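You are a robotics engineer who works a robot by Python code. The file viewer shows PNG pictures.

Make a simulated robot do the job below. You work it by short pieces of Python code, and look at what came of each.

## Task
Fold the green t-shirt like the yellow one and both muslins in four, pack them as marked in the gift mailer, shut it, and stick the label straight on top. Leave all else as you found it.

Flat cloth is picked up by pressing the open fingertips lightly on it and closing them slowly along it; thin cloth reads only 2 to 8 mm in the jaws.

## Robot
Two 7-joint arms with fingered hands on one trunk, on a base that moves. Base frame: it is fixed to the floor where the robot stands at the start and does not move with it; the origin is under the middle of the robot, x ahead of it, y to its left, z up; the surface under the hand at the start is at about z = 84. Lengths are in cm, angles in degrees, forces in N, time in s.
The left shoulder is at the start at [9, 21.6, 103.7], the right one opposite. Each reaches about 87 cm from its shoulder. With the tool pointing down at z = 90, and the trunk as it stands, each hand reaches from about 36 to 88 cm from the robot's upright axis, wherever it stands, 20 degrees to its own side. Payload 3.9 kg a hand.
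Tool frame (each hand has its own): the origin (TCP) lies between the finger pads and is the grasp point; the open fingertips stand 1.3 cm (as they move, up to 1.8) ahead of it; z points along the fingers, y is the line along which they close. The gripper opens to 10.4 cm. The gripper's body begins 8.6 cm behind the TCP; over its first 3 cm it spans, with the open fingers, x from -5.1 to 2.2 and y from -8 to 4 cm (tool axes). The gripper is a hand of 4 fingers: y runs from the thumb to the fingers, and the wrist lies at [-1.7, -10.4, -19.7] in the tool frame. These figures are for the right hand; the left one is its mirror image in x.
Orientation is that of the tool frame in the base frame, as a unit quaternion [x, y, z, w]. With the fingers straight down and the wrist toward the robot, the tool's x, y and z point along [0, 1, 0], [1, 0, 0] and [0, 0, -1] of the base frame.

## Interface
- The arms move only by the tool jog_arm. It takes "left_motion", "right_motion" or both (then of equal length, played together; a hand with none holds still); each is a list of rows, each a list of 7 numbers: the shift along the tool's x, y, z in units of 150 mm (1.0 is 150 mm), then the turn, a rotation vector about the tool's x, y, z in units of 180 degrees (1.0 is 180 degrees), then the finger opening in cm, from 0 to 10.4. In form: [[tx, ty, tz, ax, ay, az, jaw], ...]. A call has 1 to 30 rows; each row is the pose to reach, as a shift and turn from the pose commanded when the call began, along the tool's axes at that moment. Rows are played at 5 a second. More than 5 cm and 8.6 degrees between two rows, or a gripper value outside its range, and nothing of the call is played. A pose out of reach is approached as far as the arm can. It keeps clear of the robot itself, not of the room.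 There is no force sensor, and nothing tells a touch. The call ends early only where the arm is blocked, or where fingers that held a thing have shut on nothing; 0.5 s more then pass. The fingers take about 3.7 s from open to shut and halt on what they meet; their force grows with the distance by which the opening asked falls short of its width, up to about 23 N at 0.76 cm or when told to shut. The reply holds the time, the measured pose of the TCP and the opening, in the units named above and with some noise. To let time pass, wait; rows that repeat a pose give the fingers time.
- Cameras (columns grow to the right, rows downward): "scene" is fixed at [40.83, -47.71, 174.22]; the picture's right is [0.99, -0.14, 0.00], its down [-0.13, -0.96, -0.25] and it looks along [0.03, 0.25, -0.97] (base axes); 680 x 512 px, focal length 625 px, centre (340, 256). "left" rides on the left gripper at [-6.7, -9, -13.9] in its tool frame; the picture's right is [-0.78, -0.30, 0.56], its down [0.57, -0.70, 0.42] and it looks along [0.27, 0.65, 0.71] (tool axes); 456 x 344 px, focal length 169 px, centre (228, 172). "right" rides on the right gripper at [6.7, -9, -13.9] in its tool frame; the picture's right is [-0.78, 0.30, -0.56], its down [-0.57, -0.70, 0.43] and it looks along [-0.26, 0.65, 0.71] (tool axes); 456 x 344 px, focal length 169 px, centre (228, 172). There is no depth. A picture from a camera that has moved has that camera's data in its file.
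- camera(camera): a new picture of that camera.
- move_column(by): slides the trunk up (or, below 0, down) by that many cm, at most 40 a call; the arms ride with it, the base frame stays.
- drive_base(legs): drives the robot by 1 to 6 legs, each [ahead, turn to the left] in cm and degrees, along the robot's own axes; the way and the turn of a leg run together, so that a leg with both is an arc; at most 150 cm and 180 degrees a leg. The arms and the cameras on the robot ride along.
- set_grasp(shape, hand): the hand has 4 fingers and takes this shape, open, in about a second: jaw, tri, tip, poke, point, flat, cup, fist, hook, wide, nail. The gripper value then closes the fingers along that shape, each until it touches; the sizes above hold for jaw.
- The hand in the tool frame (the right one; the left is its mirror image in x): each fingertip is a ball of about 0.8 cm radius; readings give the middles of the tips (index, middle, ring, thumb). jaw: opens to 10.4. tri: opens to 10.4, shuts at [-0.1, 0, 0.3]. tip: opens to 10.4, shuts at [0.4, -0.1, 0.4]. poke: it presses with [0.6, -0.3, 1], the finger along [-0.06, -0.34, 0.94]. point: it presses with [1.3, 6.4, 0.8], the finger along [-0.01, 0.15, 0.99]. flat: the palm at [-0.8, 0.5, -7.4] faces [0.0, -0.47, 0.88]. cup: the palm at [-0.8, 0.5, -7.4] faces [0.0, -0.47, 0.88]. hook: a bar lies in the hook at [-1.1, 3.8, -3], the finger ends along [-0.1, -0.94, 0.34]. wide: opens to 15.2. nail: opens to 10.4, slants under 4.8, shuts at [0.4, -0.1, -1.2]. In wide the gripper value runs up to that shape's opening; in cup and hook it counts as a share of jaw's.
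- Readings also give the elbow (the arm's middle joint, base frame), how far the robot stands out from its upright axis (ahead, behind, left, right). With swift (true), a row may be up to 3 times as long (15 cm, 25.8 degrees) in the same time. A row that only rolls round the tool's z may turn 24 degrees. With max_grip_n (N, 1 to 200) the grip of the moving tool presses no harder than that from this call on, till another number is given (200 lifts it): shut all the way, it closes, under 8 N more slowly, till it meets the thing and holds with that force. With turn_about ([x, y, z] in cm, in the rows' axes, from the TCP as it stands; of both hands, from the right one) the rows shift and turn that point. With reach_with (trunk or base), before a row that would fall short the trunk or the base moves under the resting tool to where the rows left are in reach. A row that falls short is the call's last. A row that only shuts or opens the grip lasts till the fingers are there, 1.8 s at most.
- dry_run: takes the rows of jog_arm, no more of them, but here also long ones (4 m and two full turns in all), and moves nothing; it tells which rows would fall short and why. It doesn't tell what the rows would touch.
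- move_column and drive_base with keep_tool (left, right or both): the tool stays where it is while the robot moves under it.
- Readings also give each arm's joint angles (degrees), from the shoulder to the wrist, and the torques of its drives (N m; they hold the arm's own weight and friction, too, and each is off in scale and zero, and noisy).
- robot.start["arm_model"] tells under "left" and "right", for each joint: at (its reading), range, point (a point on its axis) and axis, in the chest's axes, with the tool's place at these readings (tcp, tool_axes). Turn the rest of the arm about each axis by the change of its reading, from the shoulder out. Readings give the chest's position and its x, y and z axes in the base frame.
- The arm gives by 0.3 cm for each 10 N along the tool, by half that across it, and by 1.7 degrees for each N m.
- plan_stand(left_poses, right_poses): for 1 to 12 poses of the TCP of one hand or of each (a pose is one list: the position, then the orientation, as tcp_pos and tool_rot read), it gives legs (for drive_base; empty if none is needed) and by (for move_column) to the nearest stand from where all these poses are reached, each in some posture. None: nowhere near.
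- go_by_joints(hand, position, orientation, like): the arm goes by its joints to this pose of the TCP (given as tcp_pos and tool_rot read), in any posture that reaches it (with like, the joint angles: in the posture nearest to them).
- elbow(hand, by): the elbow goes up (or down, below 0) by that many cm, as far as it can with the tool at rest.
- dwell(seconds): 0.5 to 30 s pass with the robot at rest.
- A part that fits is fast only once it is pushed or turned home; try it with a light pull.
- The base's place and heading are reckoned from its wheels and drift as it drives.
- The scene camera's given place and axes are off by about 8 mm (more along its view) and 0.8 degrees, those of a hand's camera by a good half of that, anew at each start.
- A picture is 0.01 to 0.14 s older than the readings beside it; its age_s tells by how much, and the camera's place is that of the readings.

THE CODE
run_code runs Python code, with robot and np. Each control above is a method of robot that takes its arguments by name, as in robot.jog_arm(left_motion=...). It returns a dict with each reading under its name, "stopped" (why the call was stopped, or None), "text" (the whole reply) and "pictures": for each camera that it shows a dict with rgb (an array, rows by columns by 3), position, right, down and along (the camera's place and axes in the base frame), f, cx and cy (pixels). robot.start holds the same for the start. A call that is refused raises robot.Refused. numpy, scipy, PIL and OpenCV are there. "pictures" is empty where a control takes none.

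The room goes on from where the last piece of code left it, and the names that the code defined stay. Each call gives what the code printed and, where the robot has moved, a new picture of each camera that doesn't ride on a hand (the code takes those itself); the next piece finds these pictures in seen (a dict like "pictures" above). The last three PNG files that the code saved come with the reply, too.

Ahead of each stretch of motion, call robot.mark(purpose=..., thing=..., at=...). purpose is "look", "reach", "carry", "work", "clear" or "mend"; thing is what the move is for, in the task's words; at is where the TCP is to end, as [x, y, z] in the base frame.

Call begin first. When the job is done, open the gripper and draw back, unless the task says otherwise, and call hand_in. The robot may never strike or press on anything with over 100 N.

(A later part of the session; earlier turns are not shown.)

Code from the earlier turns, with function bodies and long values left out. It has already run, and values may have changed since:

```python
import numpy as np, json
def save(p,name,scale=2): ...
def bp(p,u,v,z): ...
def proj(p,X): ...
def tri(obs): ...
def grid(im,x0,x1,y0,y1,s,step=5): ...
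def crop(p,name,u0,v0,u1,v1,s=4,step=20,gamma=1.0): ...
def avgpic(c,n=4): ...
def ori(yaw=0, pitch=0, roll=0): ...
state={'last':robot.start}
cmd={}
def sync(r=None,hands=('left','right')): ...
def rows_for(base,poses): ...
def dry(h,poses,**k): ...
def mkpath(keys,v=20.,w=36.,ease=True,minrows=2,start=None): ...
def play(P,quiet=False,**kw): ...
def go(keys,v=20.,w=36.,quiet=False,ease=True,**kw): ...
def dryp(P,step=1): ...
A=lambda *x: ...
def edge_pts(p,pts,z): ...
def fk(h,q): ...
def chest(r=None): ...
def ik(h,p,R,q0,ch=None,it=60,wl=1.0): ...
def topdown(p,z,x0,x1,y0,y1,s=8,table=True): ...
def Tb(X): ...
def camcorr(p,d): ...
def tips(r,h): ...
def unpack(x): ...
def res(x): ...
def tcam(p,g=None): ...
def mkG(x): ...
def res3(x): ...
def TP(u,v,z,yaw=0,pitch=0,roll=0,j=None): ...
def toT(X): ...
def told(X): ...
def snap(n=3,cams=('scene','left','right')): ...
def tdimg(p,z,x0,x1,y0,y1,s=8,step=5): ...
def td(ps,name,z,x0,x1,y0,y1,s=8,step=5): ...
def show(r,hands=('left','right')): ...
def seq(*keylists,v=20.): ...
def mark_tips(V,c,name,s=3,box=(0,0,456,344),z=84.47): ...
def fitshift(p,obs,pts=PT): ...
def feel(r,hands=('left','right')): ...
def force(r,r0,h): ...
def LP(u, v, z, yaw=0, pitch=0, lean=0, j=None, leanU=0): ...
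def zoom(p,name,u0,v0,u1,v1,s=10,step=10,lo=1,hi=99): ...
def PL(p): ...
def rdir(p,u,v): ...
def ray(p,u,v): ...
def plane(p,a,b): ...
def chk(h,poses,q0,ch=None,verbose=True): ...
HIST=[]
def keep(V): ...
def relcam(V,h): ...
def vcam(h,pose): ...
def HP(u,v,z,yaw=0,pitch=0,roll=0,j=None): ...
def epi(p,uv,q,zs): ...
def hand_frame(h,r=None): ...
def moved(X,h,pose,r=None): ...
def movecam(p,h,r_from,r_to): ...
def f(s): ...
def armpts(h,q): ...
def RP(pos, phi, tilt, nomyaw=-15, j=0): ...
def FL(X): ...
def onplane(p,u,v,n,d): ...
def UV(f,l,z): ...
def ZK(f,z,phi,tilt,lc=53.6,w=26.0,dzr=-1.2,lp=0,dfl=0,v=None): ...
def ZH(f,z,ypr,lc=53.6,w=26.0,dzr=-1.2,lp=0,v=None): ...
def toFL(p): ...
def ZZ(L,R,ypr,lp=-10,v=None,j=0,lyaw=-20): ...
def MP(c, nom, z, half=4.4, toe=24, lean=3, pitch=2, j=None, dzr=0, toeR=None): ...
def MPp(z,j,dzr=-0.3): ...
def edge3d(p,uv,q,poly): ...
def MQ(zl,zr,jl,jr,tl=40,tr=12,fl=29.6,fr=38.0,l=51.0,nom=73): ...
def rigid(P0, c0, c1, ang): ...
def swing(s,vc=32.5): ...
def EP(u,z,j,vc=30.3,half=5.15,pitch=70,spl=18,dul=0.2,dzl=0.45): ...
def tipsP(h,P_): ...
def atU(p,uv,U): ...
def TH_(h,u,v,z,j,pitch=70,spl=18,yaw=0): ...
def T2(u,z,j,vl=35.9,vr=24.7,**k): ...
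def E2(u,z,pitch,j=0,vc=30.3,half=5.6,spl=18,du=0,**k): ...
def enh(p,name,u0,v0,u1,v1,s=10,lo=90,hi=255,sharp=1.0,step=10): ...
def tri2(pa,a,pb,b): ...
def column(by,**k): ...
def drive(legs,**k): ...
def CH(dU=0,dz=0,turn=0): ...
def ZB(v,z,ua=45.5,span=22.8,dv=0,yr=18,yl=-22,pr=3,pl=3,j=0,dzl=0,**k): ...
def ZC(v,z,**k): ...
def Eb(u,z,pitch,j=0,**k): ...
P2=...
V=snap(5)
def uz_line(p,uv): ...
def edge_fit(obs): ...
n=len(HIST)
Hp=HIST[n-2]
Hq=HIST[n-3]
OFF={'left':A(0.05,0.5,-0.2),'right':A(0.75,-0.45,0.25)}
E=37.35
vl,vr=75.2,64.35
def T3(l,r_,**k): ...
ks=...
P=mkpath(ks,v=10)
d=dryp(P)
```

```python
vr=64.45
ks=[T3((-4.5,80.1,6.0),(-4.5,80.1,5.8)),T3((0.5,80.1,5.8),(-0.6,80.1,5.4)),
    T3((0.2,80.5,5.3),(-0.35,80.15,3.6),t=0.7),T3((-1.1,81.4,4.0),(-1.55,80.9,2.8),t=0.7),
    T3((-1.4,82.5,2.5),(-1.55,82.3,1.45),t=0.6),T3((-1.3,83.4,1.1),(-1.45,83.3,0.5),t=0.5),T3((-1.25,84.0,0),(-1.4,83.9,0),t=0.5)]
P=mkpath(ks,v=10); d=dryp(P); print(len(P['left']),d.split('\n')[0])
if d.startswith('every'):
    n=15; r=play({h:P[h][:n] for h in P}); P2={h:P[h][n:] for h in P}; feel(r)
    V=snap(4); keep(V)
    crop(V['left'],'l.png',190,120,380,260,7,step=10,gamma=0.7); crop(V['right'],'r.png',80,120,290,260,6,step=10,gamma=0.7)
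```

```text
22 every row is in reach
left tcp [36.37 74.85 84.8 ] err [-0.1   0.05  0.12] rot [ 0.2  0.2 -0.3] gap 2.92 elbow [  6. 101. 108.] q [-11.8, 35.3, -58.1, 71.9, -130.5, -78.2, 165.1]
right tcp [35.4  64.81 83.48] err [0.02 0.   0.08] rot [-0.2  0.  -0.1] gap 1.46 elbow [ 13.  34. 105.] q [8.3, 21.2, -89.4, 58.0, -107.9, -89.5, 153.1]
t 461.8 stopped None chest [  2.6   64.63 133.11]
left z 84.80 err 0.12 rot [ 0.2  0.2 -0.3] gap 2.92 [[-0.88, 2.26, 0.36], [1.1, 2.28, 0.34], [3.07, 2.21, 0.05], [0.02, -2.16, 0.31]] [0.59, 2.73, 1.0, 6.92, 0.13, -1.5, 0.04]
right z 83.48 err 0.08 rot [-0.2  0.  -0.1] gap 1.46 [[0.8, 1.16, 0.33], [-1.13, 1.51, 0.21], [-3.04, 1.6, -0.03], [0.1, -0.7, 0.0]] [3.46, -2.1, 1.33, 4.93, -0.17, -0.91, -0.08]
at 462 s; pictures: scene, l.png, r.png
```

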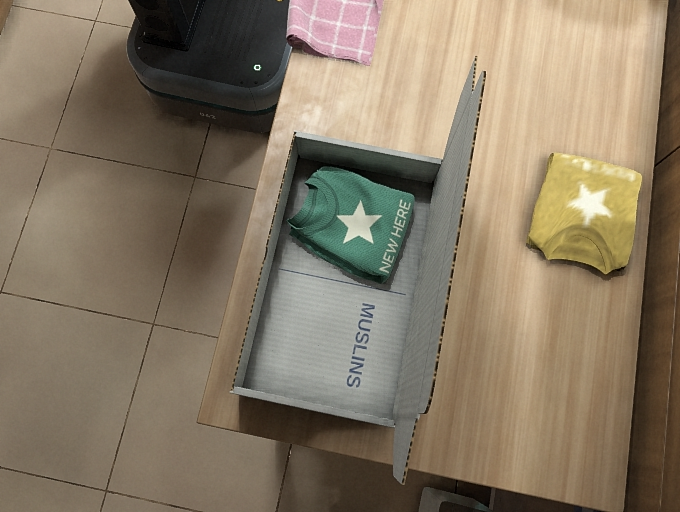

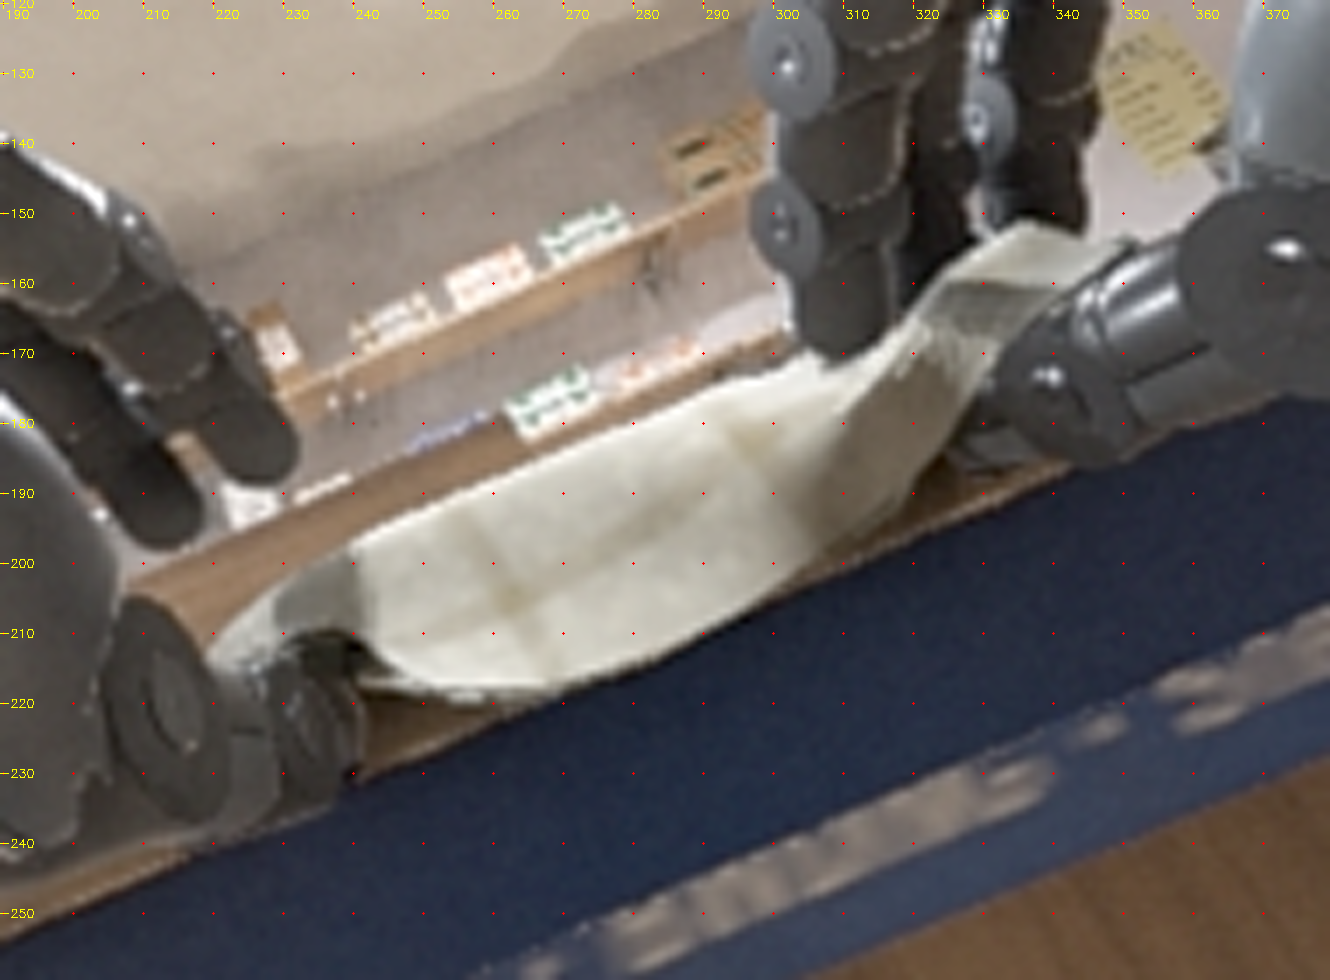

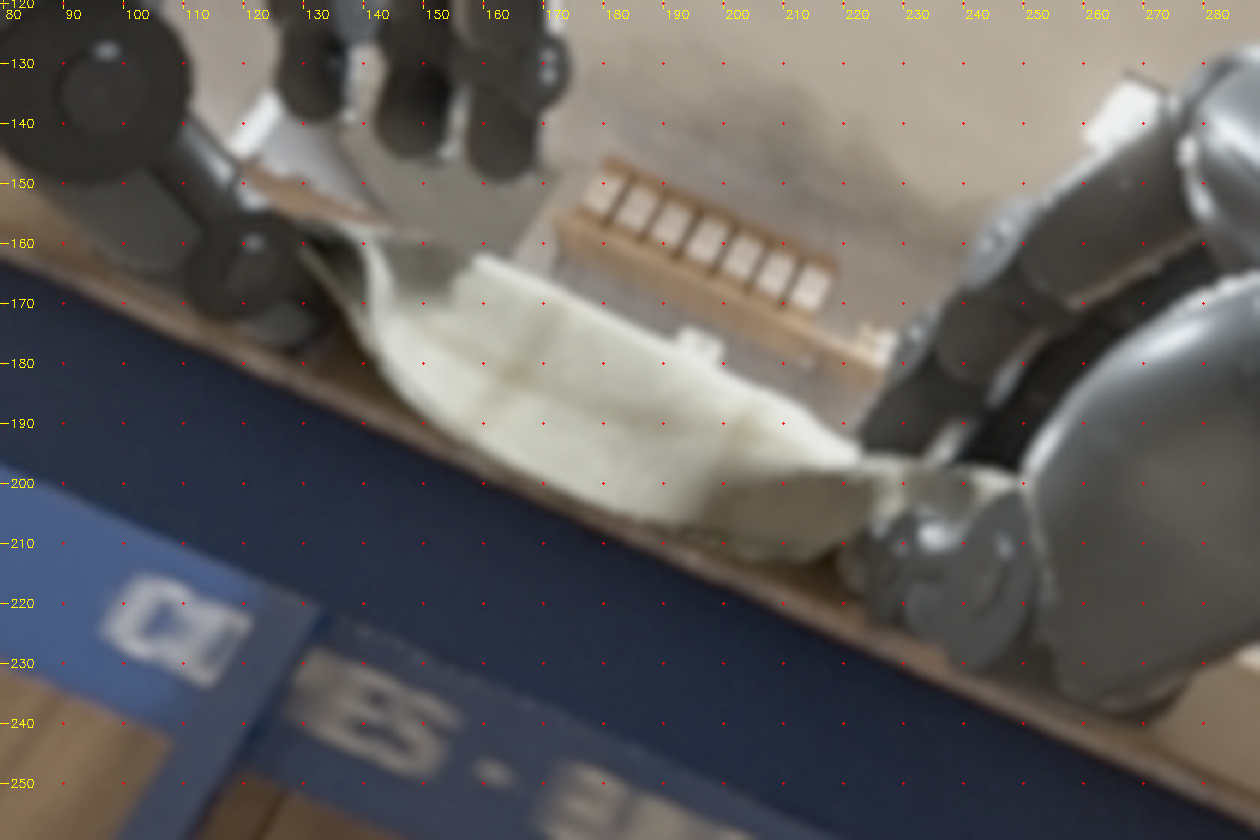

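```python
r=play(P2,quiet=True); feel(r)
print([ (toT(cmd[h][0])+OFF[h]).round(2) for h in cmd])
VC=69.8
ka=[Eb(34,87,69,half=5.5,du=-0.2),Eb(30.5,91,66,half=5.5,du=-0.3),Eb(29.6,96.3,63,half=5.5,du=-0.3)]
kb=[Eb(34.5,97.3,53,half=5.5),Eb(40,94,36,half=5.5),Eb(42.8,89.5,18,half=5.5),Eb(44.5,86.7,8,half=5.5)]
d=dryp(seq(ka,kb,v=12)); print(d.split('\n')[0])
if d.startswith('every') and min(r['left_finger_gap'],r['right_finger_gap'])>0.15:
    robot.mark(purpose='work',thing='beige muslin',at=told([44,64.7,86.4]))
    r=go(ka,v=12)
    V=snap(3); keep(V)
    crop(V['left'],'l.png',150,80,456,344,4,step=40,gamma=0.7); crop(V['right'],'r.png',20,80,326,344,4,step=40,gamma=0.7)
```

```text
left z 85.30 err 0.18 rot [ 0.1  0.1 -0.3] gap 0.0 [[-0.7, 0.6, 0.52], [1.1, -0.13, 0.31], [2.86, -0.06, 0.13], [0.01, -0.57, 0.19]] [1.56, 1.96, 1.34, 6.39, 0.66, -1.0, -0.1]
right z 84.66 err 0.09 rot [-0.3  0.2 -0.1] gap 0.0 [[0.68, 0.48, 0.51], [-1.14, 0.41, 0.48], [-2.92, 0.14, 0.01], [-0.08, -0.85, 0.41]] [3.59, -1.74, 1.45, 5.25, -0.06, -0.82, -0.1]
[array([36.13, 75.29, 84.92]), array([35.98, 64.36, 84.82])]
every row is in reach
at 465 s; pictures: scene
```

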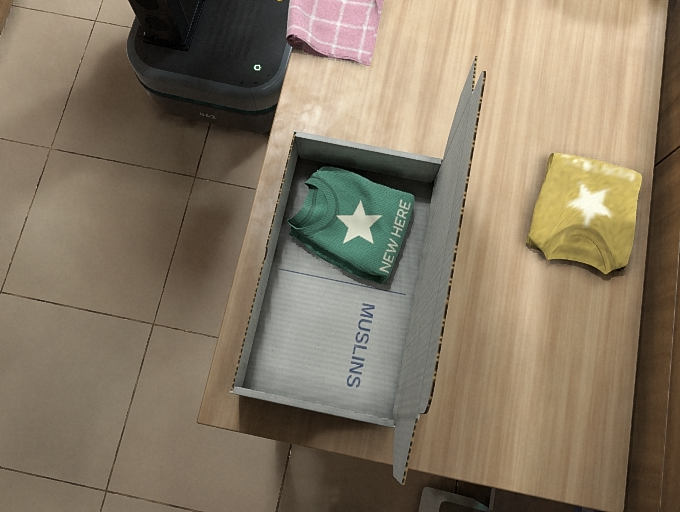

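```python
V=snap(5); keep(V)
crop(V['left'],'l.png',190,120,380,260,7,step=10,gamma=0.6); crop(V['right'],'r.png',80,120,290,260,6,step=10,gamma=0.6)
```

```text
at 467 s; pictures: l.png, r.png
```

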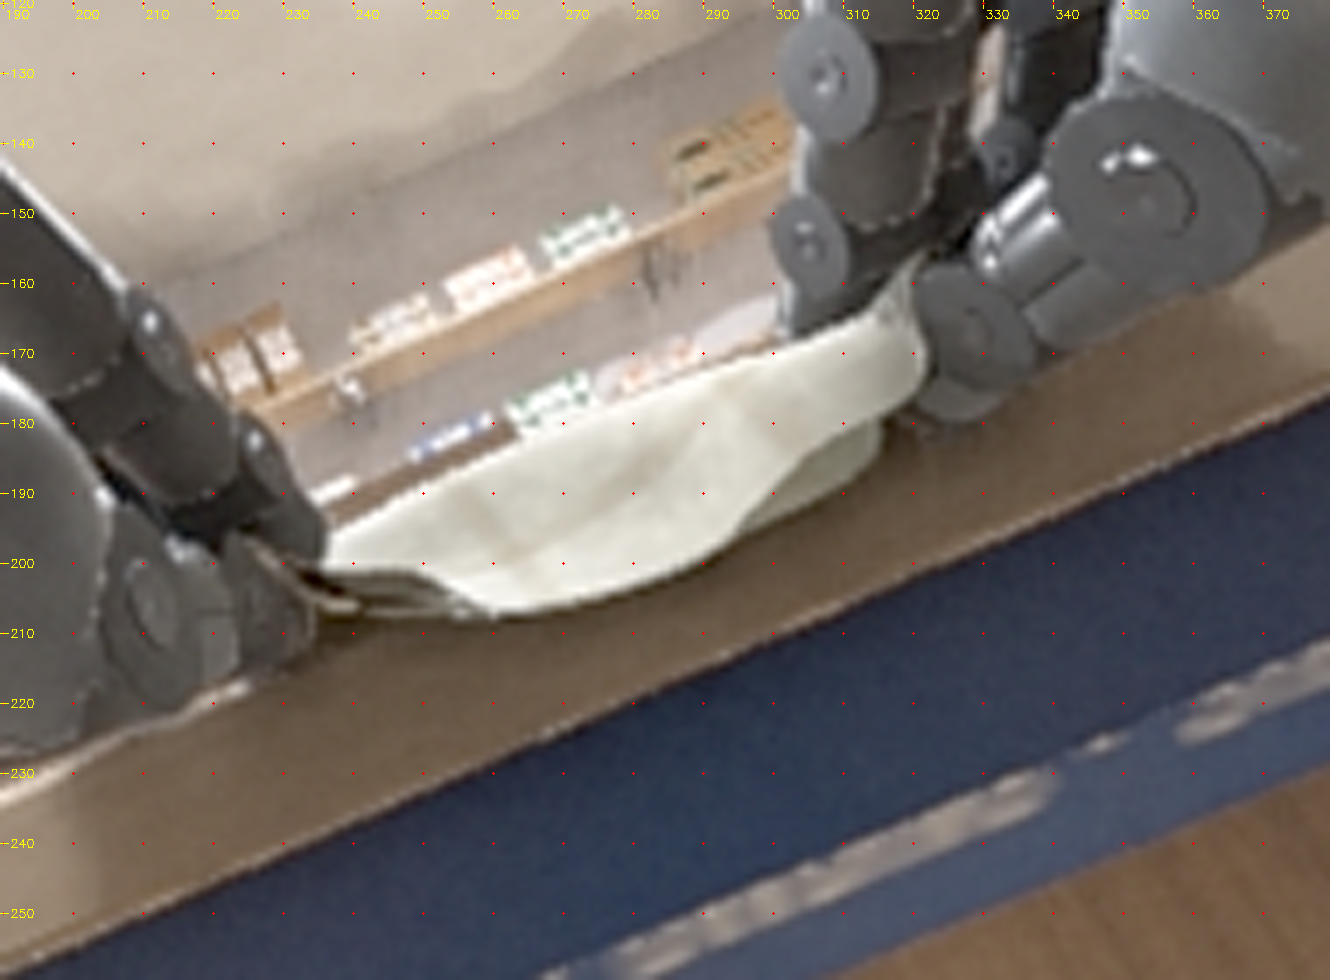

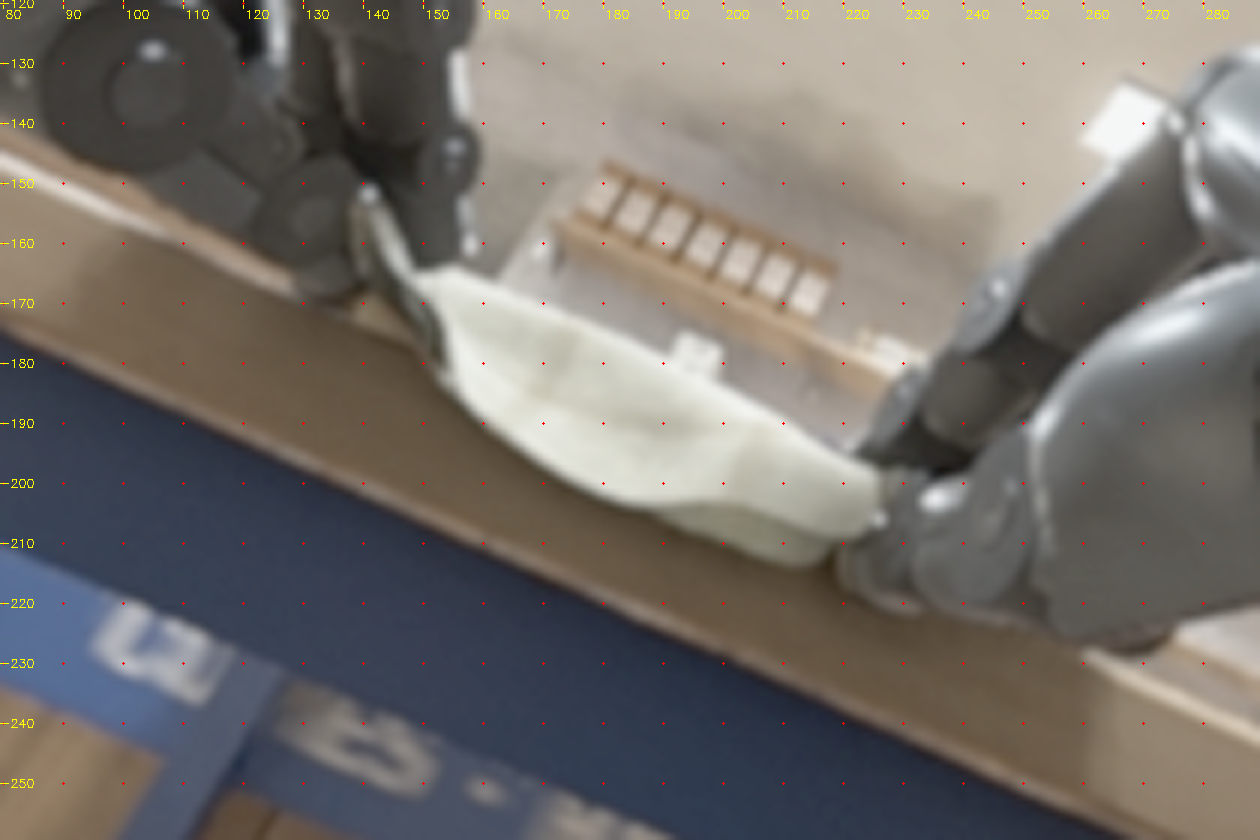

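```python
robot.mark(purpose='work',thing='beige muslin',at=told([44,64.7,86.4]))
r=go([Eb(34.3,86.8,69,half=5.5,du=-0.1),Eb(32.5,89,68,half=5.5,du=-0.2)],v=10); feel(r)
V=snap(4); keep(V)
crop(V['left'],'l.png',190,110,400,300,6,step=10,gamma=0.6); crop(V['right'],'r.png',70,110,290,300,6,step=10,gamma=0.6)
```

```text
left tcp [32.14 74.79 89.41] err [-0.11 -0.01  0.21] rot [-0.2  0.5  0.1] gap 0.0 elbow [  3. 104. 111.] q [-19.5, 43.0, -58.2, 87.8, -129.7, -75.7, 158.5]
right tcp [31.93 64.75 88.8 ] err [-0.02 -0.    0.05] rot [-0.1  0.  -0.2] gap 0.0 elbow [ 12.  30. 107.] q [6.1, 30.4, -91.2, 78.1, -107.5, -87.4, 142.2]
t 468.4 stopped None chest [  2.56  64.6  133.12]
left z 89.41 err 0.21 rot [-0.2  0.5  0.1] gap 0.0 [[-0.7, 0.6, 0.52], [1.1, -0.13, 0.31], [2.86, -0.06, 0.13], [0.01, -0.57, 0.19]] [-0.55, 2.89, 0.79, 7.64, 0.0, -1.48, 0.01]
right z 88.80 err 0.05 rot [-0.1  0.  -0.2] gap 0.0 [[0.69, 0.38, 0.36], [-1.14, 0.41, 0.48], [-2.85, -0.08, 0.05], [-0.08, -0.85, 0.41]] [2.39, -1.52, 1.02, 6.14, -0.53, -1.0, -0.04]
at 469 s; pictures: scene, l.png, r.png
```

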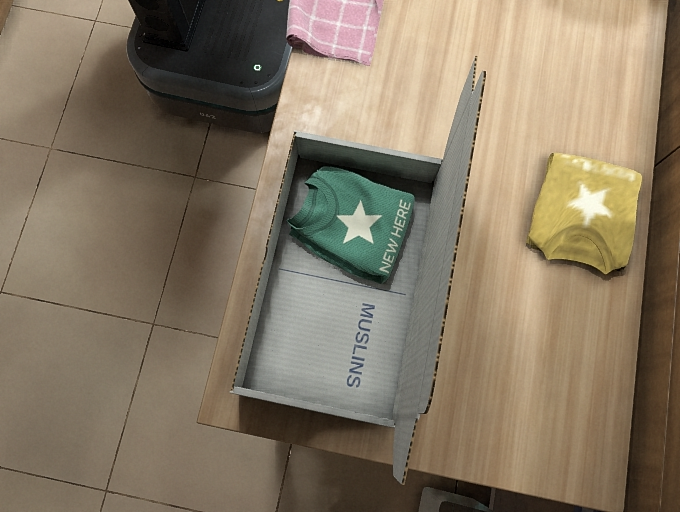

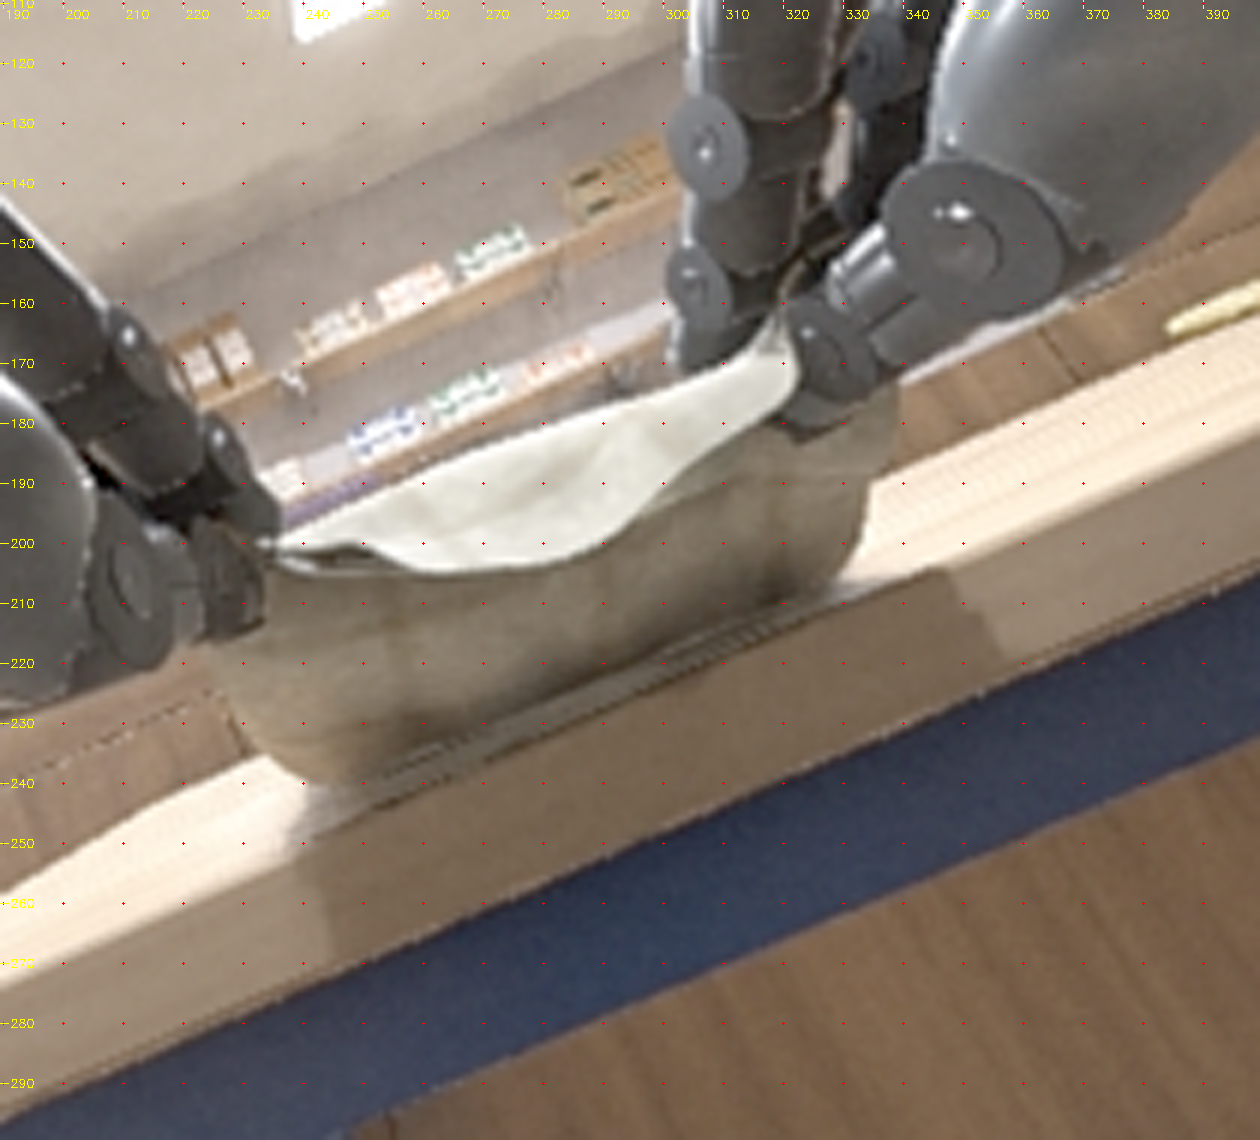

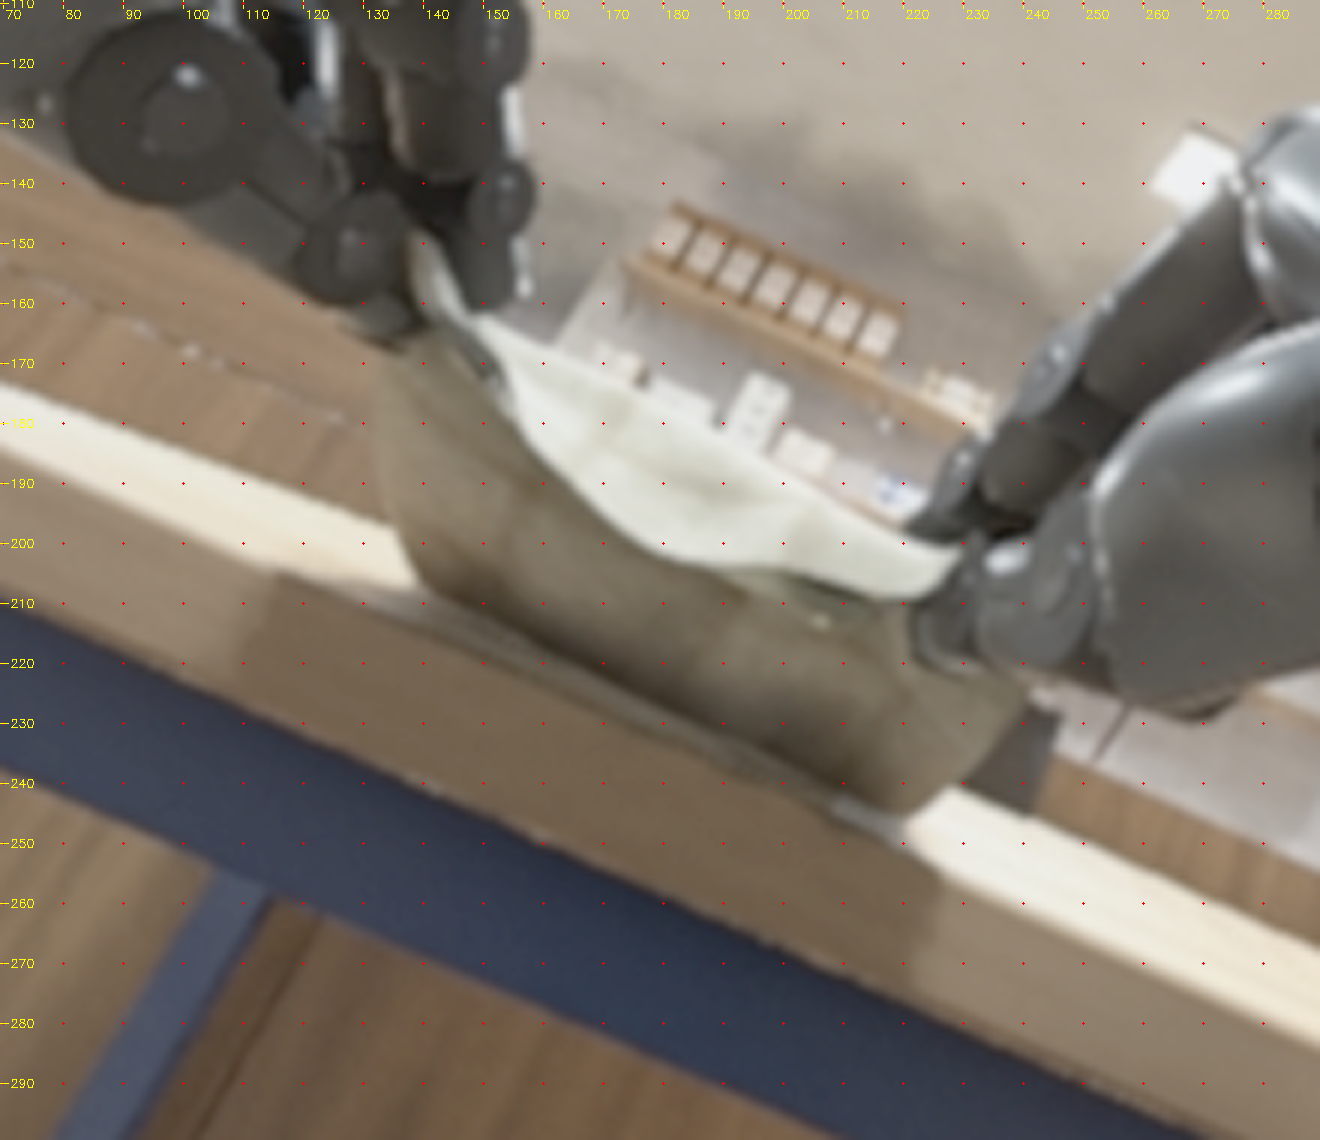

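```python
ka=[Eb(30.3,92,66,half=5.65,du=-0.2),Eb(29.6,96.3,63,half=5.8,du=-0.2,t=0.5),Eb(34.5,97.2,52,half=5.8,du=-0.1),Eb(40,93.8,32,half=5.8),Eb(42.8,89.3,12,half=5.8)]
P=mkpath(ka,v=11,w=32); d=dryp(P); print(d.split('\n')[0])
if d.startswith('every'):
    r=play(P)
    V=snap(4); keep(V)
    crop(V['left'],'l.png',150,100,456,344,4,step=40,gamma=0.8); crop(V['right'],'r.png',0,100,306,344,4,step=40,gamma=0.8)
    td([V['left'],V['right']],'t.png',85.2,28,58,56,84,22,5)
```

```text
every row is in reach
left tcp [42.6  75.07 89.64] err [-0.15 -0.03  0.14] rot [ 0.  -0.2 -0.2] gap 0.0 elbow [  8. 109. 114.] q [-10.9, 54.2, -52.9, 122.2, -32.0, -40.7, 96.8]
right tcp [41.97 64.5  89.14] err [-0.08  0.05  0.09] rot [-0.4  0.2 -0.1] gap 0.0 elbow [ 16.  25. 111.] q [15.1, 42.1, -79.2, 114.8, -31.7, -57.7, 105.6]
t 472.0 stopped None chest [  2.56  64.6  133.09]
at 472 s; pictures: scene, l.png, r.png, t.png
```

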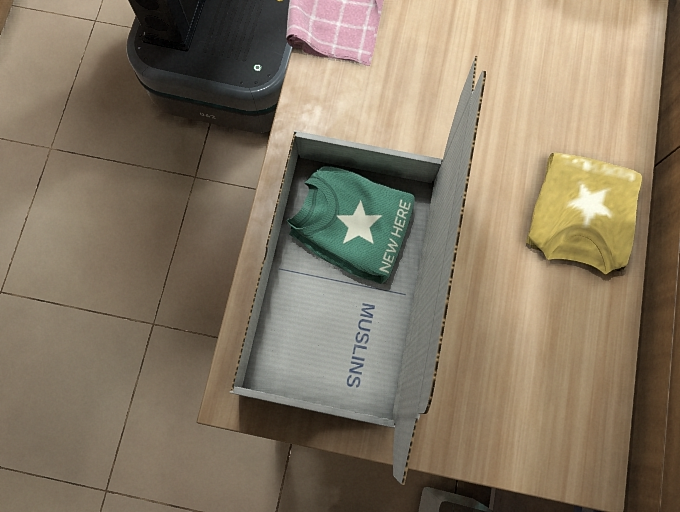

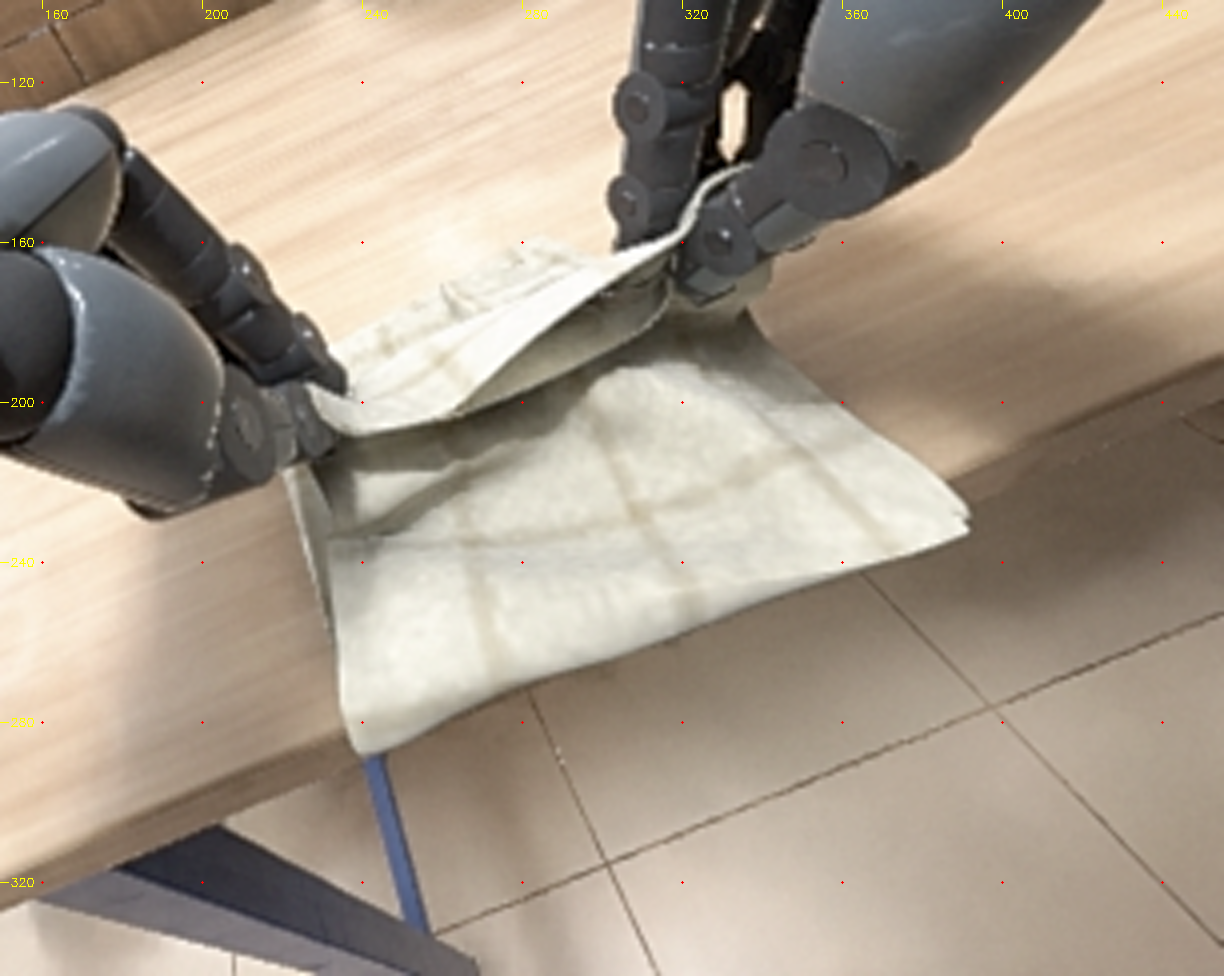

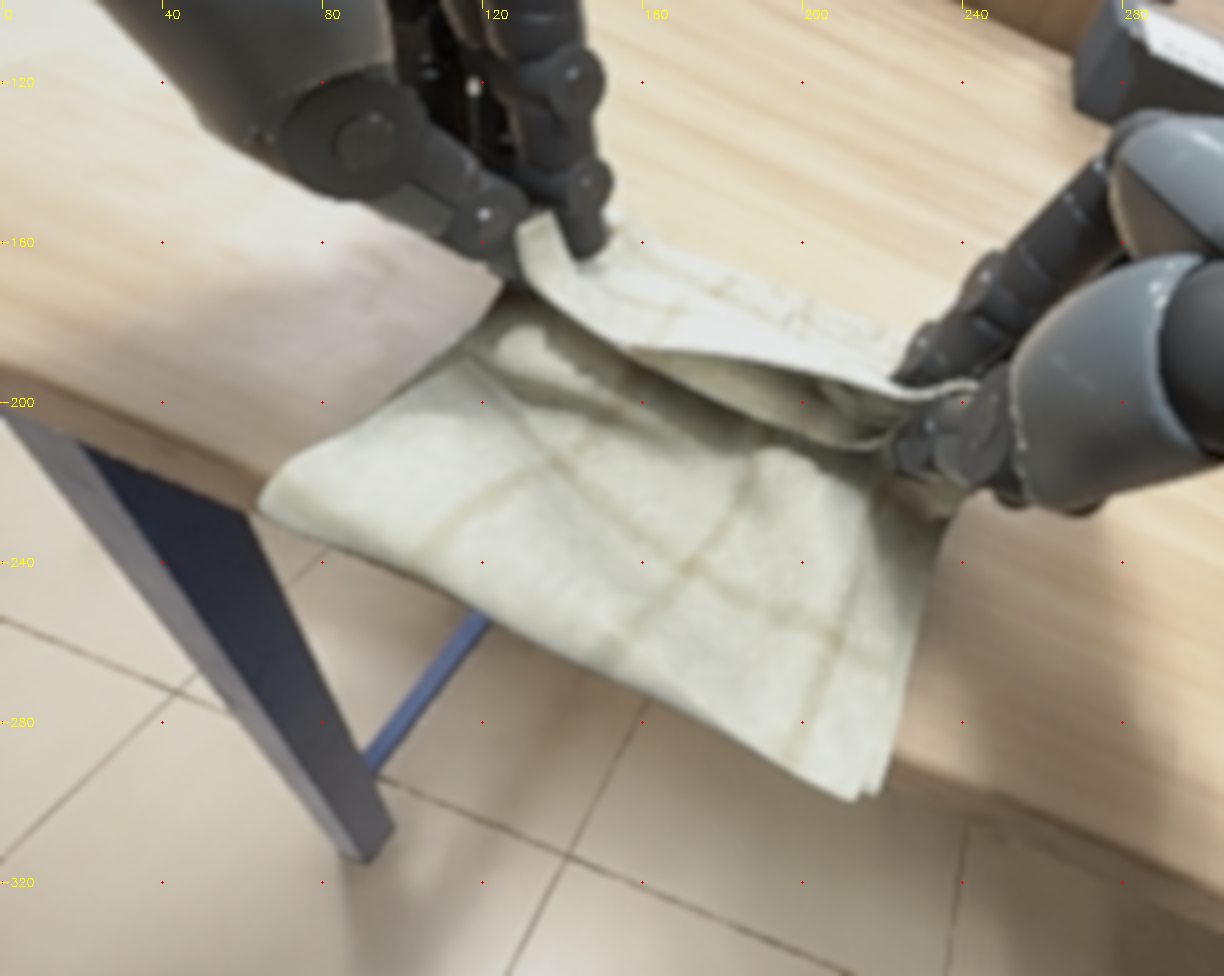

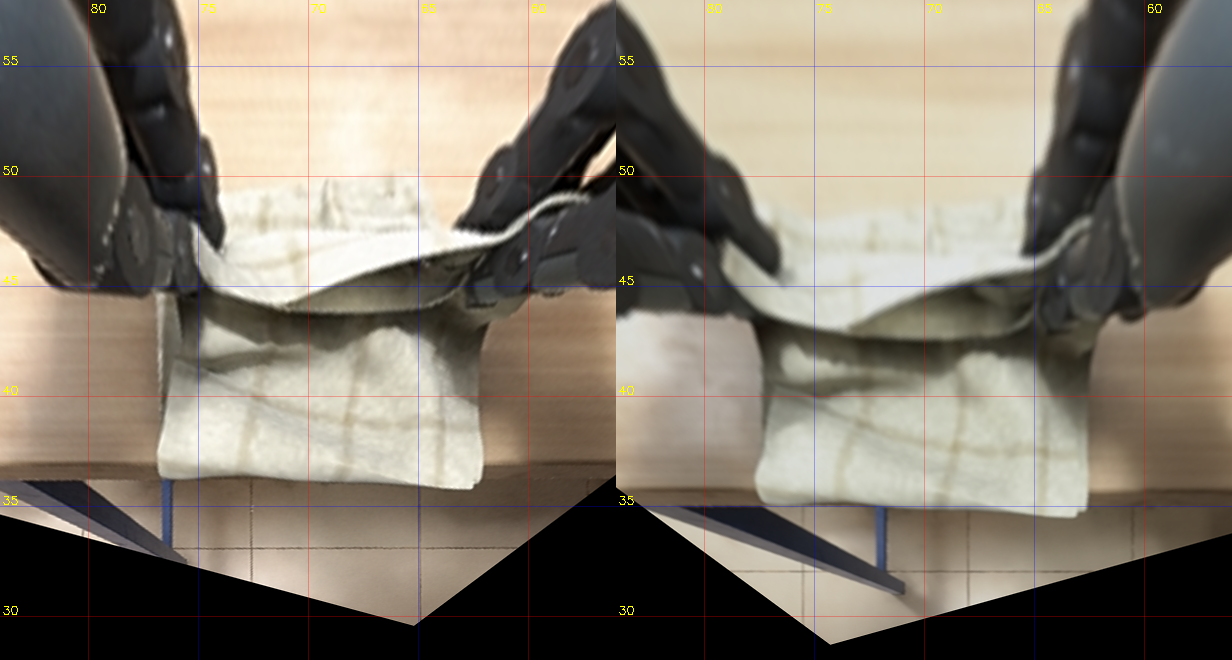

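```python
ka=[Eb(45.2,88,-2,half=5.9,du=0.3),Eb(46.4,86.7,-16,half=6.0,du=0.45)]
P=mkpath(ka,v=8,w=32); d=dryp(P); print(d.split('\n')[0])
if d.startswith('every'):
    r=play(P)
    V=snap(4); keep(V)
    crop(V['left'],'l.png',150,100,456,344,4,step=40,gamma=0.8); crop(V['right'],'r.png',0,100,306,344,4,step=40,gamma=0.8)
    td([V['left'],V['right']],'t.png',85.0,28,58,56,84,22,5)
```

```text
every row is in reach
left tcp [46.64 75.22 87.1 ] err [-0.16 -0.08  0.2 ] rot [-0.1  0.1  0. ] gap 0.0 elbow [ 20. 109. 116.] q [16.0, 56.7, -59.2, 118.2, 25.6, -53.2, 78.5]
right tcp [45.23 64.39 86.57] err [0.03 0.14 0.12] rot [-0.1  0.  -0.2] gap 0.0 elbow [ 24.  27. 113.] q [29.4, 39.6, -73.8, 110.8, 19.3, -60.5, 88.9]
t 473.8 stopped None chest [  2.57  64.63 133.16]
at 474 s; pictures: scene, l.png, r.png, t.png
```

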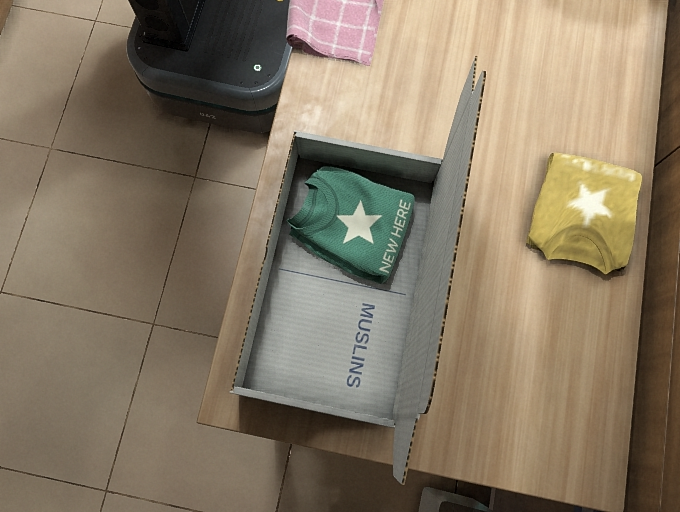

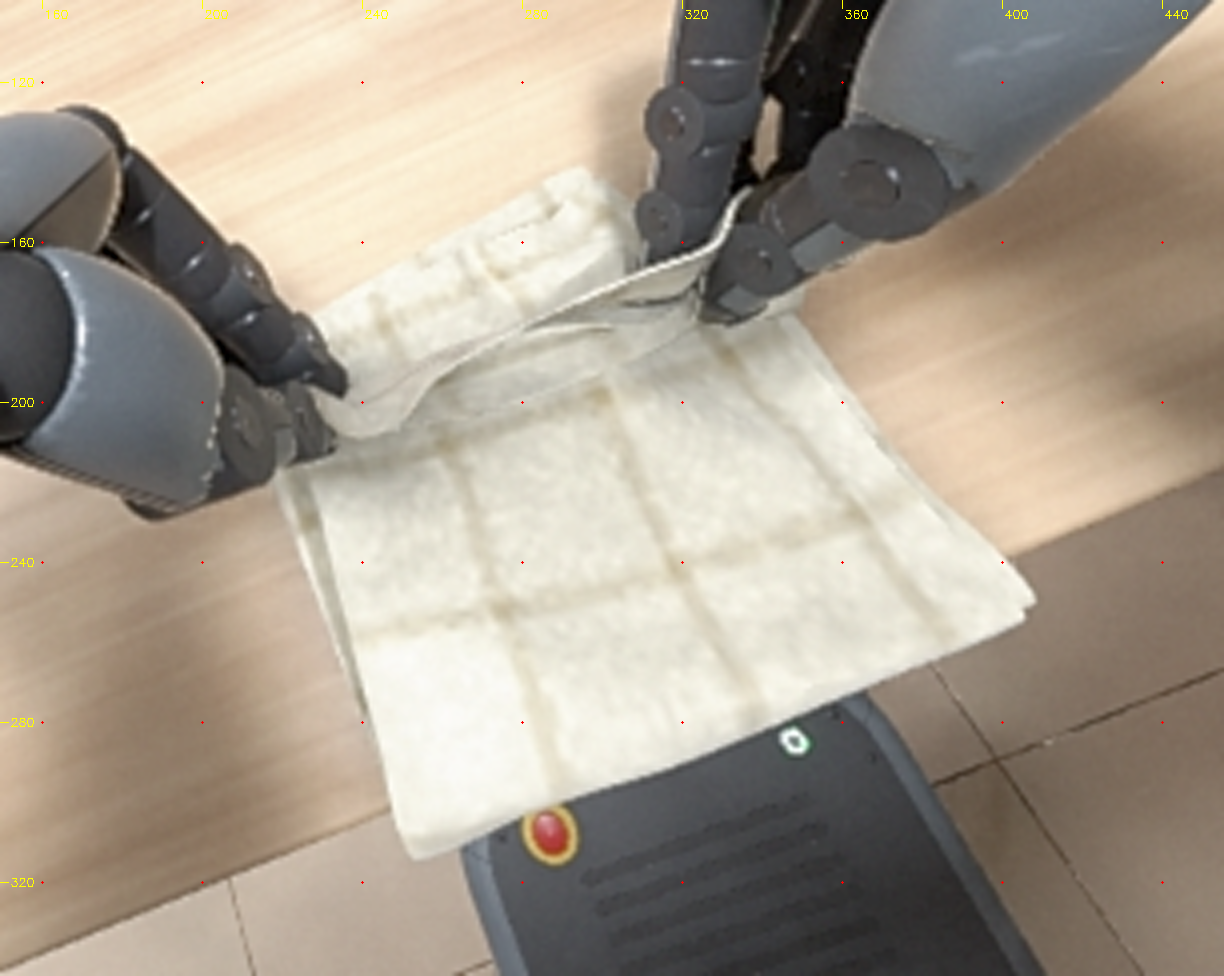

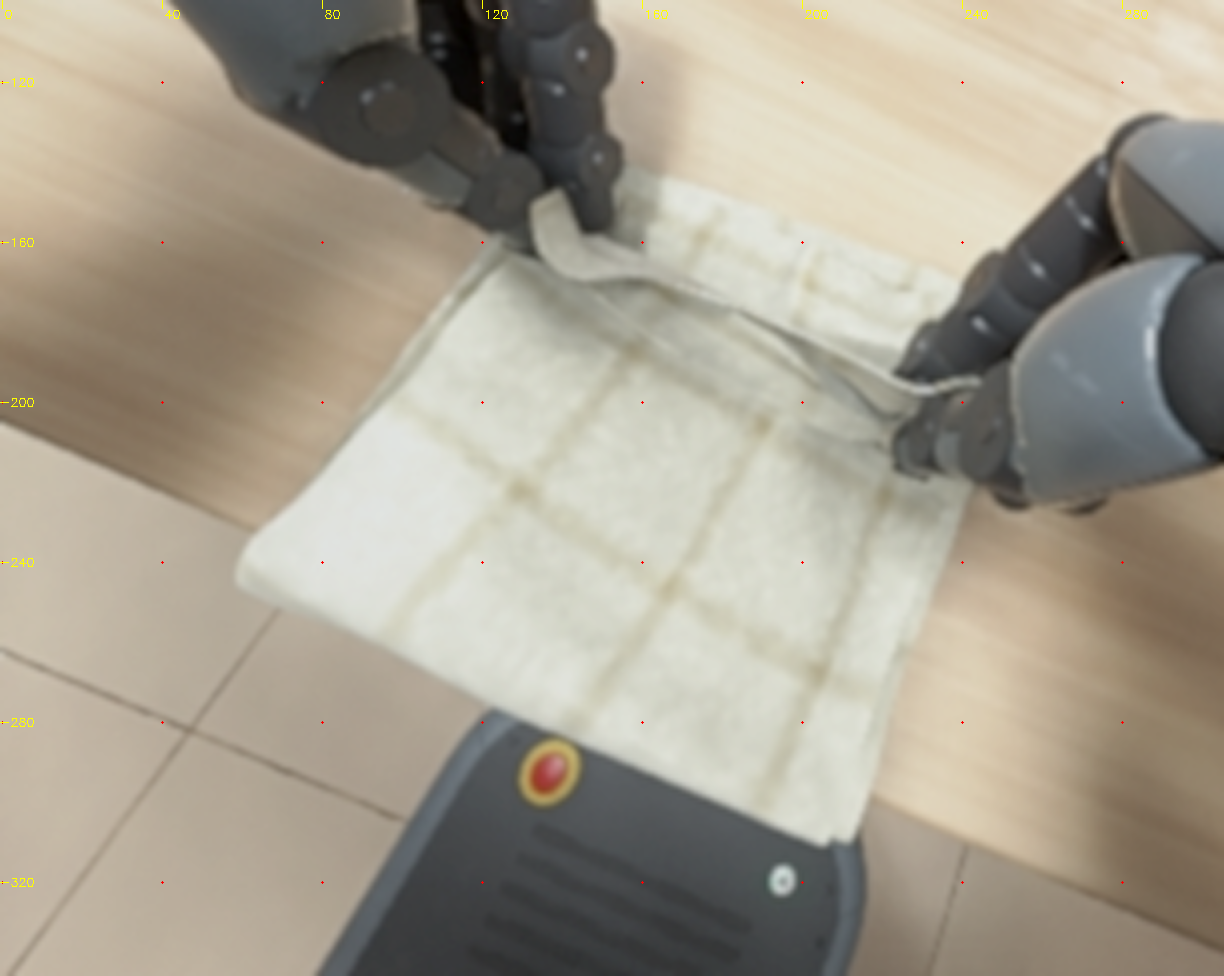

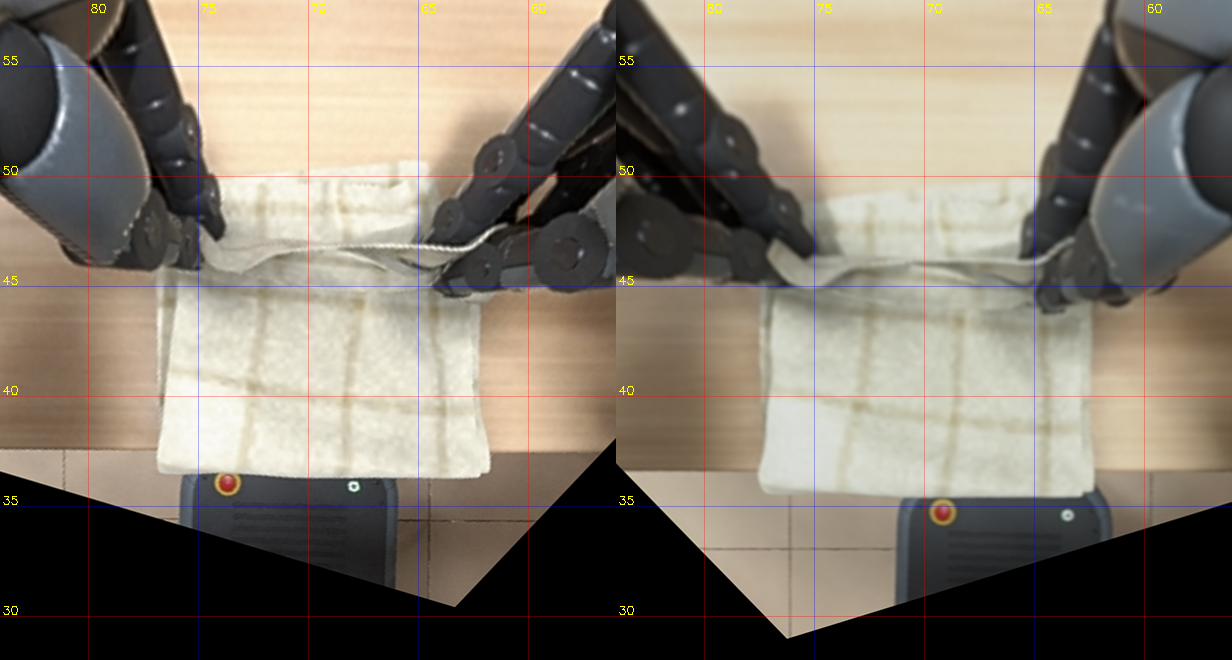

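```python
kc=[Eb(46.3,86.6,-16,half=6.0,du=-0.45,v=4)]
kd=[Eb(47.0,86.7,-14,j=1.6,half=6.0,du=-0.45,t=0.6),Eb(48.3,86.8,-10,j=3.0,half=5.8,du=-0.3,t=0.5),Eb(52.0,87.0,-2,j=3.5,half=5.6,t=0.6),Eb(50.0,92,10,j=4.5,half=5.8,t=0.6),Eb(42,93,25,j=5,half=5.6)]
P=seq(kc,kd,v=12); d=dryp(P); print(d.split('\n')[0],'min cam',min(np.linalg.norm(vcam('left',a)['position']-vcam('right',b)['position']) for a,b in zip(P['left'],P['right'])))
if d.startswith('every'):
    r=play(P)
    V=snap(4); keep(V)
    crop(V['left'],'l.png',150,100,456,344,4,step=40,gamma=1.0); crop(V['right'],'r.png',0,100,306,344,4,step=40,gamma=1.0)
    td([V['left'],V['right']],'t.png',84.9,28,58,56,84,22,5)
```

```text
every row is in reach min cam 5.541378927064064
left tcp [41.89 74.92 93.32] err [-0.06  0.02  0.12] rot [ 0.1  0.4 -0.1] gap 4.86 elbow [  3. 108. 114.] q [-21.4, 50.7, -46.4, 122.7, -57.0, -35.7, 106.1]
right tcp [41.25 64.74 92.82] err [0.   0.09 0.07] rot [-0.2  0.1  0. ] gap 4.88 elbow [ 14.  25. 110.] q [10.5, 42.5, -79.1, 115.9, -50.8, -59.1, 110.2]
t 478.2 stopped None chest [  2.61  64.63 133.12]
at 478 s; pictures: scene, l.png, r.png, t.png
```

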